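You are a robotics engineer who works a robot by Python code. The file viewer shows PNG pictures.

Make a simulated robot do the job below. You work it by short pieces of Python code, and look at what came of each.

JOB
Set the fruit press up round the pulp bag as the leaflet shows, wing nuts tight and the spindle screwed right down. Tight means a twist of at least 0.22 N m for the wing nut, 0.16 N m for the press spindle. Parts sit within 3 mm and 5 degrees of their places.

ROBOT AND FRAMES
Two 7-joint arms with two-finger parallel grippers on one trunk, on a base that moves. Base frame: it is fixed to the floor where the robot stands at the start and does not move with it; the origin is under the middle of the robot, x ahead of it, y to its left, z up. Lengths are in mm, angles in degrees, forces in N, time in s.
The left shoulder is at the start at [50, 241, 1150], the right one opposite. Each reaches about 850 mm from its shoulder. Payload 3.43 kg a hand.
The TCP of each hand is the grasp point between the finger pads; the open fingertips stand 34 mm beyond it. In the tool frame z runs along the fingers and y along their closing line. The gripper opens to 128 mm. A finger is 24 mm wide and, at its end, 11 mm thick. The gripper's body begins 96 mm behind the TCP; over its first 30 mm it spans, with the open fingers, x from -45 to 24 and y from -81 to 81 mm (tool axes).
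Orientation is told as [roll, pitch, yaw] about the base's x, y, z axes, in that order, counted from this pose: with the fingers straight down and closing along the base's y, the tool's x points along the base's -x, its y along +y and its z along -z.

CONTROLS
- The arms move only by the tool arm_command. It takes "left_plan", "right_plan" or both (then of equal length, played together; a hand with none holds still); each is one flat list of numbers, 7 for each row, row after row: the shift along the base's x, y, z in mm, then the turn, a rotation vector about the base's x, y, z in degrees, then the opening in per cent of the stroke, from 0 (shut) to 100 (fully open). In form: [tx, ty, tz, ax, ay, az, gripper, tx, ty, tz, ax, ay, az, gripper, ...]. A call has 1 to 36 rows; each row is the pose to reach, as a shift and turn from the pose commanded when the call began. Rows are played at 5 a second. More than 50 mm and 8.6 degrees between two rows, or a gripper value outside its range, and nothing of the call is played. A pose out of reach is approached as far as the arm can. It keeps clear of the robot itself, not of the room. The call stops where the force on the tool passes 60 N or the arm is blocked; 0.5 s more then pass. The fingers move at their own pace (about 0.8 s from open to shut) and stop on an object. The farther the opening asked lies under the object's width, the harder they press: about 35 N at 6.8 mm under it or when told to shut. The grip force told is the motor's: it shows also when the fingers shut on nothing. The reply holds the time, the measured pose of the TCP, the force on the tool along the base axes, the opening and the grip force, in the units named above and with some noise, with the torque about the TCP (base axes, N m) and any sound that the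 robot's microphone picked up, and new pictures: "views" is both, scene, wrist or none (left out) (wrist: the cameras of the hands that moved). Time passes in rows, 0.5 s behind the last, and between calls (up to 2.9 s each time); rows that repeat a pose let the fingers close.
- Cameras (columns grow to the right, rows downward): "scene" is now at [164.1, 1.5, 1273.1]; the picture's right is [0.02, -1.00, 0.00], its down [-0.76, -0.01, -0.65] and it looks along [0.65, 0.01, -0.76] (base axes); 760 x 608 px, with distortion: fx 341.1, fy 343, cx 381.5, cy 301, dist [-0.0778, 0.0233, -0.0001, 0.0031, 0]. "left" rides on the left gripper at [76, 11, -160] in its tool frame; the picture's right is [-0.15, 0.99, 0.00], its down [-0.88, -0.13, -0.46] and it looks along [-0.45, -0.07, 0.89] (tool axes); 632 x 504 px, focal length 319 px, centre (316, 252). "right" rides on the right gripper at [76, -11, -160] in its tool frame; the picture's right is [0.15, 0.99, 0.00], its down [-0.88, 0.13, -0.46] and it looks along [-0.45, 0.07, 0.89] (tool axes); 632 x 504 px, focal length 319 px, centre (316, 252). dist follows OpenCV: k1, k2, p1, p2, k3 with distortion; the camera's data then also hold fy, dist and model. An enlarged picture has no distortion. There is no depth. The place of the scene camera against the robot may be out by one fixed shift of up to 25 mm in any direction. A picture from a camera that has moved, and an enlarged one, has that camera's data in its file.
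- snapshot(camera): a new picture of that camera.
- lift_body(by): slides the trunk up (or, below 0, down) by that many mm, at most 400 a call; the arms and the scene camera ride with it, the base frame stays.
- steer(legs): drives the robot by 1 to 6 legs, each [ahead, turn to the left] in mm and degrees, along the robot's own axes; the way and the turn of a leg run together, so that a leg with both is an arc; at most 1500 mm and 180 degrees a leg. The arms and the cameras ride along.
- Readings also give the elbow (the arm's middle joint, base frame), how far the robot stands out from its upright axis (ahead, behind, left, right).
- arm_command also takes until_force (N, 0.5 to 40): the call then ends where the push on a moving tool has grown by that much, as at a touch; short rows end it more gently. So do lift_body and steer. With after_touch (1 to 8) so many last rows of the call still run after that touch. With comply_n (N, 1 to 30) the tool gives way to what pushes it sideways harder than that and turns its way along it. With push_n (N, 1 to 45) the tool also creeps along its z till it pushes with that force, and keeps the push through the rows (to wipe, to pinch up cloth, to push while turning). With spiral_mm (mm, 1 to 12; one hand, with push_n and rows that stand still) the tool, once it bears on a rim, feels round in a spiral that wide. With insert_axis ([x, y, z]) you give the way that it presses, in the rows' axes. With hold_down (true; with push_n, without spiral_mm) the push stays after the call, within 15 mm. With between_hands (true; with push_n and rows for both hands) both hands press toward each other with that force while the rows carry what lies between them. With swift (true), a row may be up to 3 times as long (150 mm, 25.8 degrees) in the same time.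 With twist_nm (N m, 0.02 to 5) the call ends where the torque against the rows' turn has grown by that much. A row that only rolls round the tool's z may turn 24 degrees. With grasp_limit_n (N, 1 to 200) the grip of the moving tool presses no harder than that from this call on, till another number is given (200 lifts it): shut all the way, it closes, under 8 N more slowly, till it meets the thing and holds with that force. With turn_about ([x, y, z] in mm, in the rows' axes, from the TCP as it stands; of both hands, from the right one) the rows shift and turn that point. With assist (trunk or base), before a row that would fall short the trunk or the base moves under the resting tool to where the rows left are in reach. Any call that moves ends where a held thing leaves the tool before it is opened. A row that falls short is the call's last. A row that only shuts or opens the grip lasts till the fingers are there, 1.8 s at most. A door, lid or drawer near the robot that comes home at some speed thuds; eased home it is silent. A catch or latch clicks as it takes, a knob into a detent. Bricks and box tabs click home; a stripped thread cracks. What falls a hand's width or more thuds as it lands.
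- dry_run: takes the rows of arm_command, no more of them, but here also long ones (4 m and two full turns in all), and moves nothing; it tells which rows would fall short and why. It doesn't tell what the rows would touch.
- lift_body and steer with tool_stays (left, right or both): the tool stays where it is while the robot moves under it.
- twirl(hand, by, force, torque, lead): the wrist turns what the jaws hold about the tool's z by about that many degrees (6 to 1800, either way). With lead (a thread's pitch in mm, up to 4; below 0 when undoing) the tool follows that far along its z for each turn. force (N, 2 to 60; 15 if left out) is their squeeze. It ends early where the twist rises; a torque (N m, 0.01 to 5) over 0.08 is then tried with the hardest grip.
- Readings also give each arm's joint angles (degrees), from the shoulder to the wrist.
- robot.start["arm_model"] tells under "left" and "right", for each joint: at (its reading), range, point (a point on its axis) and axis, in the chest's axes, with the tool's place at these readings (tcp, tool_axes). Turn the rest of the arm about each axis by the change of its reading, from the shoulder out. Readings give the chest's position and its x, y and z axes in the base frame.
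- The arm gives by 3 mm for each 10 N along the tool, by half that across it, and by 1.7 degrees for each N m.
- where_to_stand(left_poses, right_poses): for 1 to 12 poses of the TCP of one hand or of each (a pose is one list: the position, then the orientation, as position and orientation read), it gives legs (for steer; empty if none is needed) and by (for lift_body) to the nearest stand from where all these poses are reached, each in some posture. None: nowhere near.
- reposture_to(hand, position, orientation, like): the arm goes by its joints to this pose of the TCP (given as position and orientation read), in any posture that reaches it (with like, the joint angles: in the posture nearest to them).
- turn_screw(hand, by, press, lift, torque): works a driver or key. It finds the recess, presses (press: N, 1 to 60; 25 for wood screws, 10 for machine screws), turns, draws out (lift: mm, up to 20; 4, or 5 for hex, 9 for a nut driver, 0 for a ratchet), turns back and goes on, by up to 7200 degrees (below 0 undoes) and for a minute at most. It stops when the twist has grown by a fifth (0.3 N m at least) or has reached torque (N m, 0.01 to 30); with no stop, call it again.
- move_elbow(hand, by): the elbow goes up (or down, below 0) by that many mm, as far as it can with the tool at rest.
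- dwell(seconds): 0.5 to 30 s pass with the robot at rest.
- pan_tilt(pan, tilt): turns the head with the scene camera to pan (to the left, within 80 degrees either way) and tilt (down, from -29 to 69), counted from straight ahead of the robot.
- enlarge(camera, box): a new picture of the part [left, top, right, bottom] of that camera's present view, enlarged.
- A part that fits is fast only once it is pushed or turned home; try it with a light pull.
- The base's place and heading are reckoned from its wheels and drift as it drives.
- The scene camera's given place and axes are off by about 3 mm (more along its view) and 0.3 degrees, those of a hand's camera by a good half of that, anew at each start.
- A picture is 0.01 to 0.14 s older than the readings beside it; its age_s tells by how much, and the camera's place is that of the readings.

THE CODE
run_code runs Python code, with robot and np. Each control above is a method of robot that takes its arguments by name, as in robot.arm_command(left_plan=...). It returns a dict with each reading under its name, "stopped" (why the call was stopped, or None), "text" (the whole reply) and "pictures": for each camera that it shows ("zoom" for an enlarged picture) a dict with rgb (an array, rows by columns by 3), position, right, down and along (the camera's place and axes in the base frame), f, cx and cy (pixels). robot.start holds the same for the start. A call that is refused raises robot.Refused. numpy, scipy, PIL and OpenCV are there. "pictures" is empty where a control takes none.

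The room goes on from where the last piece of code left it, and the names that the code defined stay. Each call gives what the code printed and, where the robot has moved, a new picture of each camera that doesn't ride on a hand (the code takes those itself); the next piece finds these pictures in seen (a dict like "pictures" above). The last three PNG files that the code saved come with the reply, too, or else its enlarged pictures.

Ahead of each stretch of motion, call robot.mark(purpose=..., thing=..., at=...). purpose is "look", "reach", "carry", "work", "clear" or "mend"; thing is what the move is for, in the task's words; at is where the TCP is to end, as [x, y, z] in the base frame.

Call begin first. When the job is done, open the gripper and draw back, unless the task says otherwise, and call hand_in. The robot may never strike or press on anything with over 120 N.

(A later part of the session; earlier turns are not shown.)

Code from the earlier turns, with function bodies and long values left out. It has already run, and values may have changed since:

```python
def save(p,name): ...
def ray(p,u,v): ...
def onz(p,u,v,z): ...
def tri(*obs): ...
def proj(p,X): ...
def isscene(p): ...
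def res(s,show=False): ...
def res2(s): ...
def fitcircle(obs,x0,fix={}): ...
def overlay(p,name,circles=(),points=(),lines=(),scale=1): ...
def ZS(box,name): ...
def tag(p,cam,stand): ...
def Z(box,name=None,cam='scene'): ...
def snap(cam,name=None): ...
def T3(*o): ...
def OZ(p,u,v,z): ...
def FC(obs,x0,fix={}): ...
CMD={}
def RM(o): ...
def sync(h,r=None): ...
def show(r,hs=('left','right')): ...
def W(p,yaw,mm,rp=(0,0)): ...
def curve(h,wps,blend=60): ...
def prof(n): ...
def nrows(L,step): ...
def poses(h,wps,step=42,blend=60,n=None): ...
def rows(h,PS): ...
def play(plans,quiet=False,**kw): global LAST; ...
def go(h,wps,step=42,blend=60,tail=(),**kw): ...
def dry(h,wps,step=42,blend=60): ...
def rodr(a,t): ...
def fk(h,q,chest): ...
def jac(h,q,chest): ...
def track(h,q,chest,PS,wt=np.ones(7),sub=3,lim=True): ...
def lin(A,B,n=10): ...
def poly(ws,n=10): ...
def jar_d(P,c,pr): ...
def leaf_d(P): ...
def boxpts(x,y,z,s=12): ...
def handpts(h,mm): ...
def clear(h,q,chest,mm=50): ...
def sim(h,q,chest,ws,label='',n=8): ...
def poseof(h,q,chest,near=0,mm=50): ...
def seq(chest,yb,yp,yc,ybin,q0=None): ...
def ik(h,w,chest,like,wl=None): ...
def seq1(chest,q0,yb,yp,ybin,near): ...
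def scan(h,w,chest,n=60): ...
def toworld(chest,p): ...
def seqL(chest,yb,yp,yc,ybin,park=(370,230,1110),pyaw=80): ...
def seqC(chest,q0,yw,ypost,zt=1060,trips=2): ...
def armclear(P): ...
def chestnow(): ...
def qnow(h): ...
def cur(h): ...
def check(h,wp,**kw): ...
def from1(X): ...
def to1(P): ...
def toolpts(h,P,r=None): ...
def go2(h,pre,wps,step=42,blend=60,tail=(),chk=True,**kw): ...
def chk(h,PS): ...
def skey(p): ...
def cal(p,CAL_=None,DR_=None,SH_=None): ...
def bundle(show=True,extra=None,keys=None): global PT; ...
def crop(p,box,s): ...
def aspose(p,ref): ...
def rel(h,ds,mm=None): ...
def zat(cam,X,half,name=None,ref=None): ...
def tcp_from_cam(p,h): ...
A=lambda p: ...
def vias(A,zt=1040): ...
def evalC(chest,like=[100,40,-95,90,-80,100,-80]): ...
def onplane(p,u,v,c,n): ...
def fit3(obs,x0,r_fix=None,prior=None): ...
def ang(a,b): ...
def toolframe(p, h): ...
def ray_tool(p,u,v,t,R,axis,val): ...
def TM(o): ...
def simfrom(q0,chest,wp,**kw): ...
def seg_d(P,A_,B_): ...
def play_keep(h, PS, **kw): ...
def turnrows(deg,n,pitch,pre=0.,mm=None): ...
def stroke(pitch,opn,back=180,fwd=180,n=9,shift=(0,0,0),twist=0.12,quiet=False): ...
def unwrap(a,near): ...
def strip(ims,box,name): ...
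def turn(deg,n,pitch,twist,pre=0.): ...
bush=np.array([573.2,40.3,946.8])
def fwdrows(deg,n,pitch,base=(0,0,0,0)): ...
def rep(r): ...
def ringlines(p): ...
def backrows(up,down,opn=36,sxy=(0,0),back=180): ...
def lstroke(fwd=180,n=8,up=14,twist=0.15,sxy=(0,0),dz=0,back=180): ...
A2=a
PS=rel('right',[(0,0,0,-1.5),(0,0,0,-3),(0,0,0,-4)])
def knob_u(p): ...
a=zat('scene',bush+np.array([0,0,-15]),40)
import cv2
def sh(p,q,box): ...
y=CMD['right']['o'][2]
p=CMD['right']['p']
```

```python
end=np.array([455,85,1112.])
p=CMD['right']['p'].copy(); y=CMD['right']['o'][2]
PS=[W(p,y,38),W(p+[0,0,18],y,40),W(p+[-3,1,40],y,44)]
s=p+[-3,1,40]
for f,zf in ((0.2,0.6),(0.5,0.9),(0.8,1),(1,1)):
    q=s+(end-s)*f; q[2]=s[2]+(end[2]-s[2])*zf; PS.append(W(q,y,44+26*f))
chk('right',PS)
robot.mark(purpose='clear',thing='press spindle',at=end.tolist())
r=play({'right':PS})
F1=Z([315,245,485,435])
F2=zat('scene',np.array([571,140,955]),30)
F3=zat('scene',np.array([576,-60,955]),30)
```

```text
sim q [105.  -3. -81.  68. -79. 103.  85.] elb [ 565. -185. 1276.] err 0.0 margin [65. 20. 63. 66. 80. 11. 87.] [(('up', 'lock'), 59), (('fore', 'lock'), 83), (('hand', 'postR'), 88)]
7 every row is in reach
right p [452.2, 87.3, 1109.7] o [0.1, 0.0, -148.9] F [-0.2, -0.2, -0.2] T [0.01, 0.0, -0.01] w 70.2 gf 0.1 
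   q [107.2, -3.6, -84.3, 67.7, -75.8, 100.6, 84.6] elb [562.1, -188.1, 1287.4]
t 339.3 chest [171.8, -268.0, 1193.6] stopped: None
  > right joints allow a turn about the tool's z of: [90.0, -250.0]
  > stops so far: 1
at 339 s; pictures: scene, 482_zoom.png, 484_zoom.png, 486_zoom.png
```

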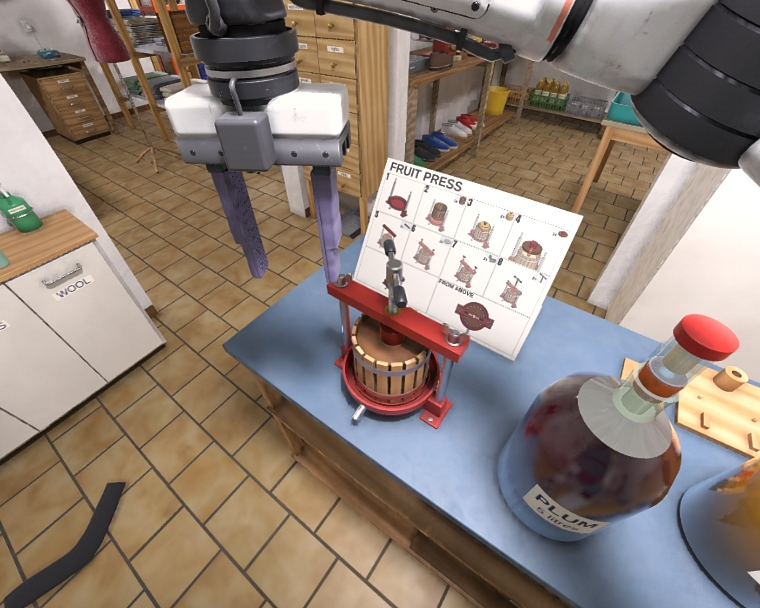

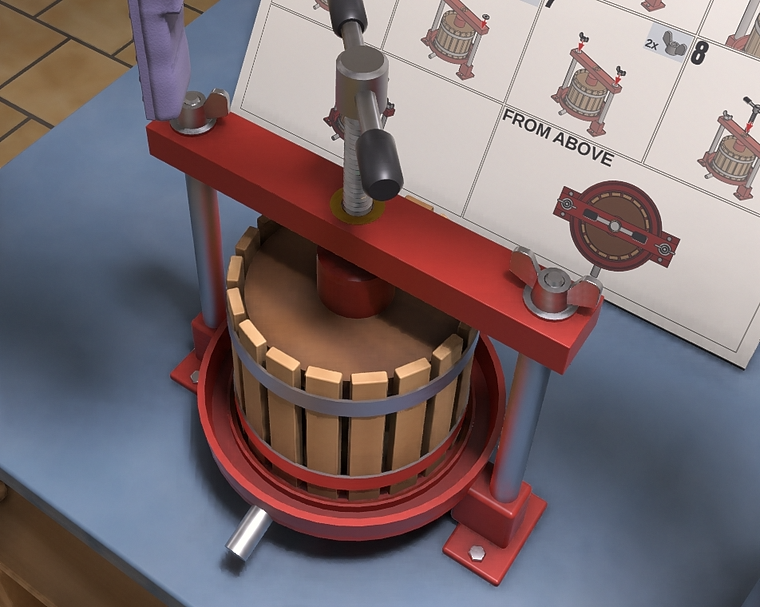

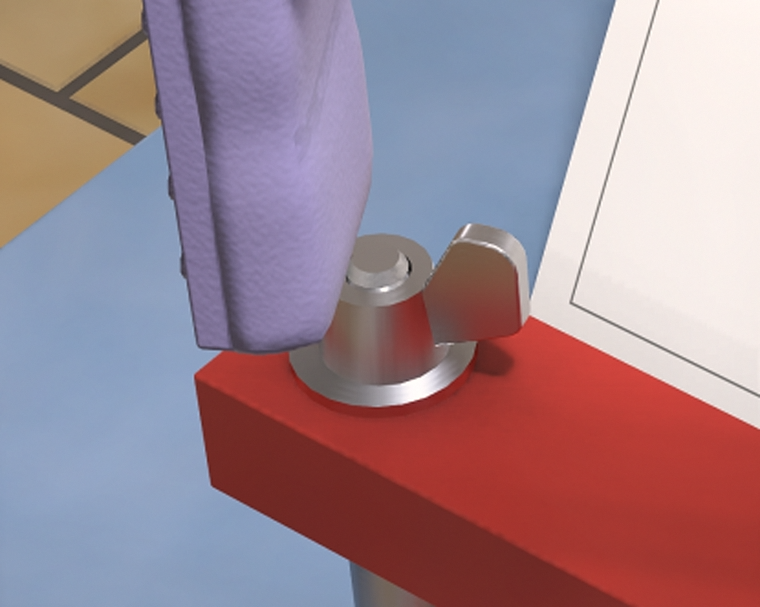

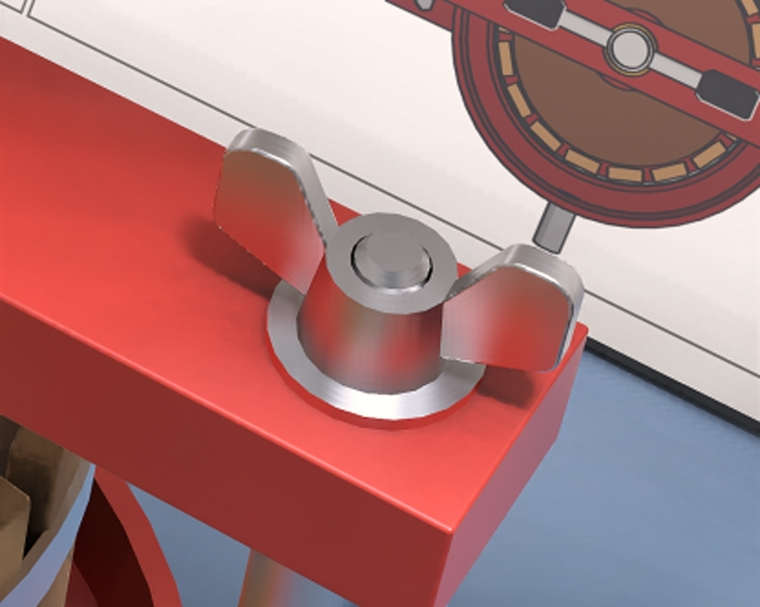

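```python
a2=zat('scene',bush+np.array([0,0,-15]),40)
print('knob shift px',sh(a,a2,(370,100,540,240)))
h=Z([0,0,632,504],None,'right')
Z([360,150,600,342]);
```

```text
knob shift px [0.9 1. ]
at 339 s; pictures: 489_zoom.png, 490_zoom.png, 491_zoom.png
```

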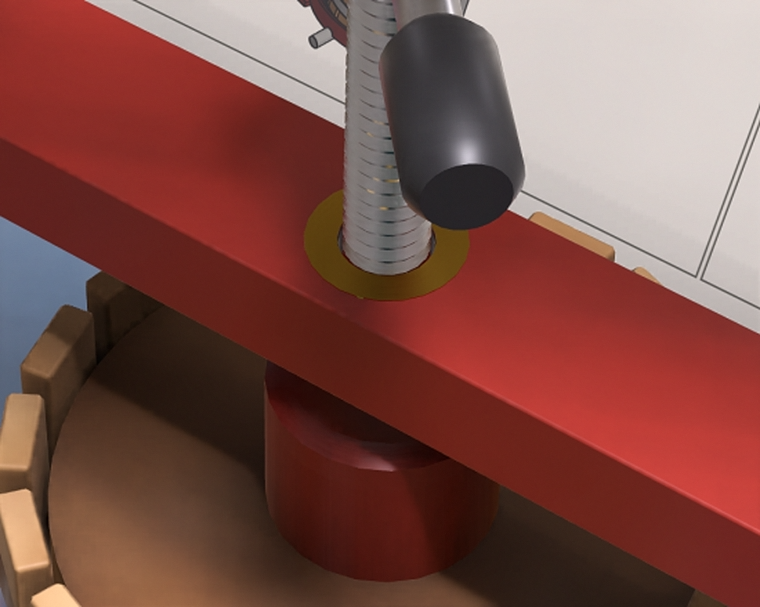

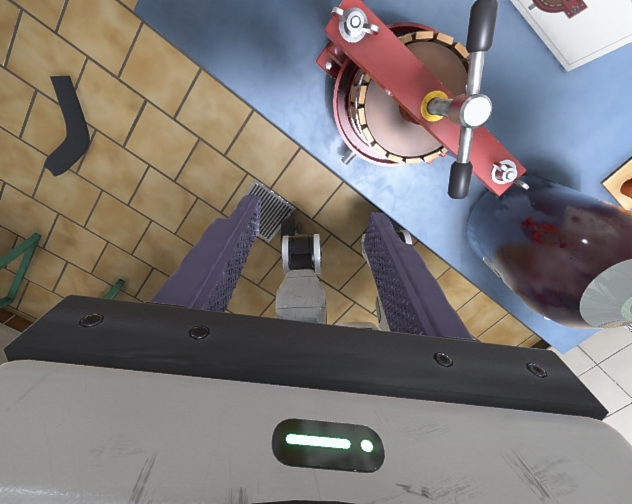

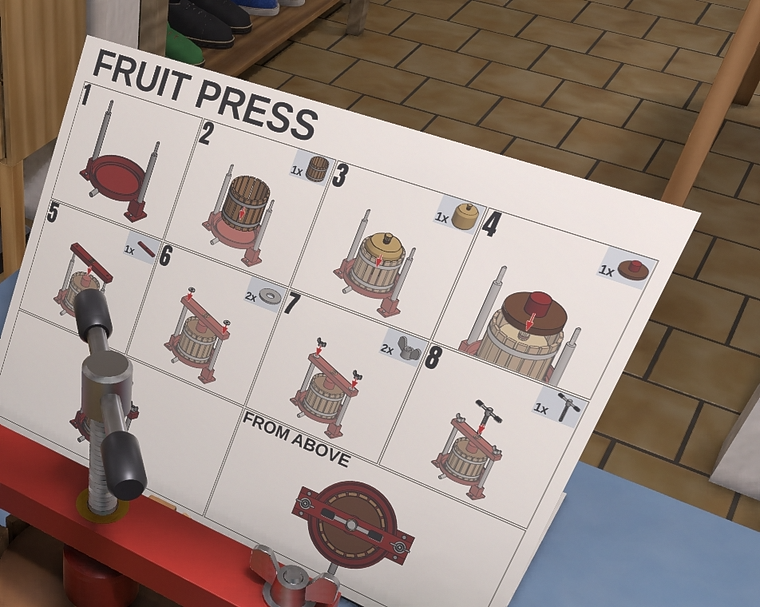

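```python
from PIL import Image, ImageDraw
def prj(p,X):
    d=np.asarray(X,float)-np.array(p['position']); z=d@np.array(p['along'])
    return np.stack([p['cx']+p['f']*(d@np.array(p['right']))/z,p['cy']+p['f']*(d@np.array(p['down']))/z],-1)
def onz(p,u,v,z):
    d=np.array(p['along'])+np.array(p['right'])*(u-p['cx'])/p['f']+np.array(p['down'])*(v-p['cy'])/p['f']
    o=np.array(p['position']); return o+d*(z-o[2])/d[2]
C=onz(a2,386.5,241,946.8); print(C,a2['position'])
th=np.linspace(0,2*np.pi,361)
def circ(p,r_,z): return prj(p,np.c_[C[0]+r_*np.cos(th),C[1]+r_*np.sin(th),np.full(361,z)])
for r_,z in [(12.6,946.8),(19,895),(19,890),(19,912),(19,914),(19,916),(16,914),(16,916),(16,918)]:
    q=circ(a2,r_,z); print(r_,z,q[:,0].min().round(1),q[:,0].max().round(1),q[:,1].max().round(1))
bz=zat('scene',np.array([C[0]-8,C[1]-6,912]),20)
im=np.clip((bz['rgb']/255.)**0.55*255,0,255).astype(np.uint8); Image.fromarray(im).save('boss.png')
hz=zat('scene',np.array([C[0],C[1],1030]),20); Image.fromarray(hz['rgb']).save('hub.png')
for z in (1030,1032,1034,1036): print(z,prj(hz,[C[0],C[1],z]).round(1))
```

```text
[598.   41.8 946.8] [ 302.6 -161.6 1323.8]
12.6 946.8 308.1 464.8 299.0
19 895 268.9 489.7 535.6
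19 890 268.9 488.4 554.1
19 912 268.7 494.4 471.0
19 914 268.7 495.0 463.2
19 916 268.6 495.6 455.4
16 914 286.5 477.1 449.1
16 916 286.5 477.6 441.2
16 918 286.6 478.1 433.4
1030 [245.8 463.5]
1032 [246.4 446.6]
1034 [247.  429.7]
1036 [247.6 412.6]
at 339 s; pictures: boss.png, hub.png
```

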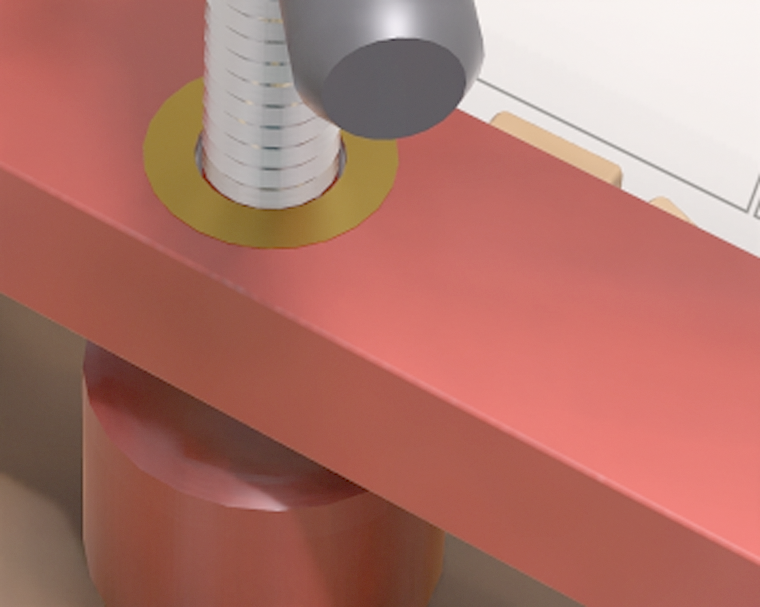

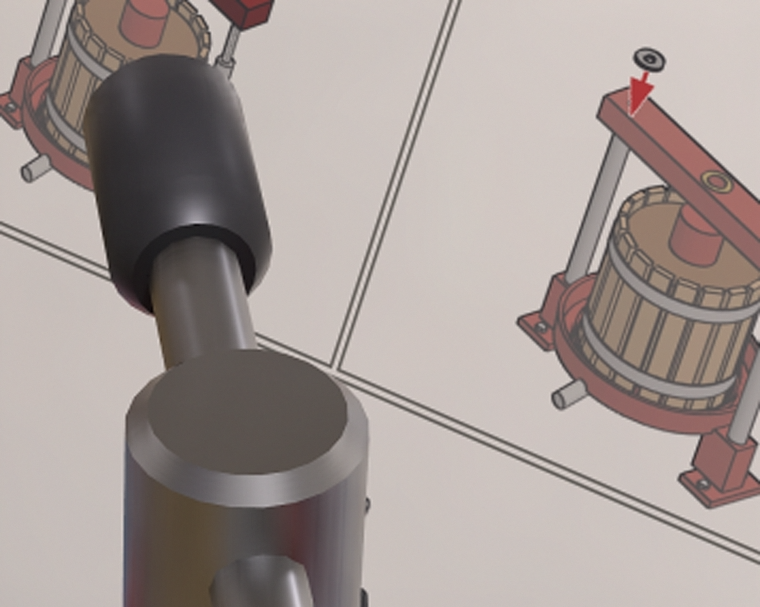

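Request:
hand_in()

```text
Handed in.
```

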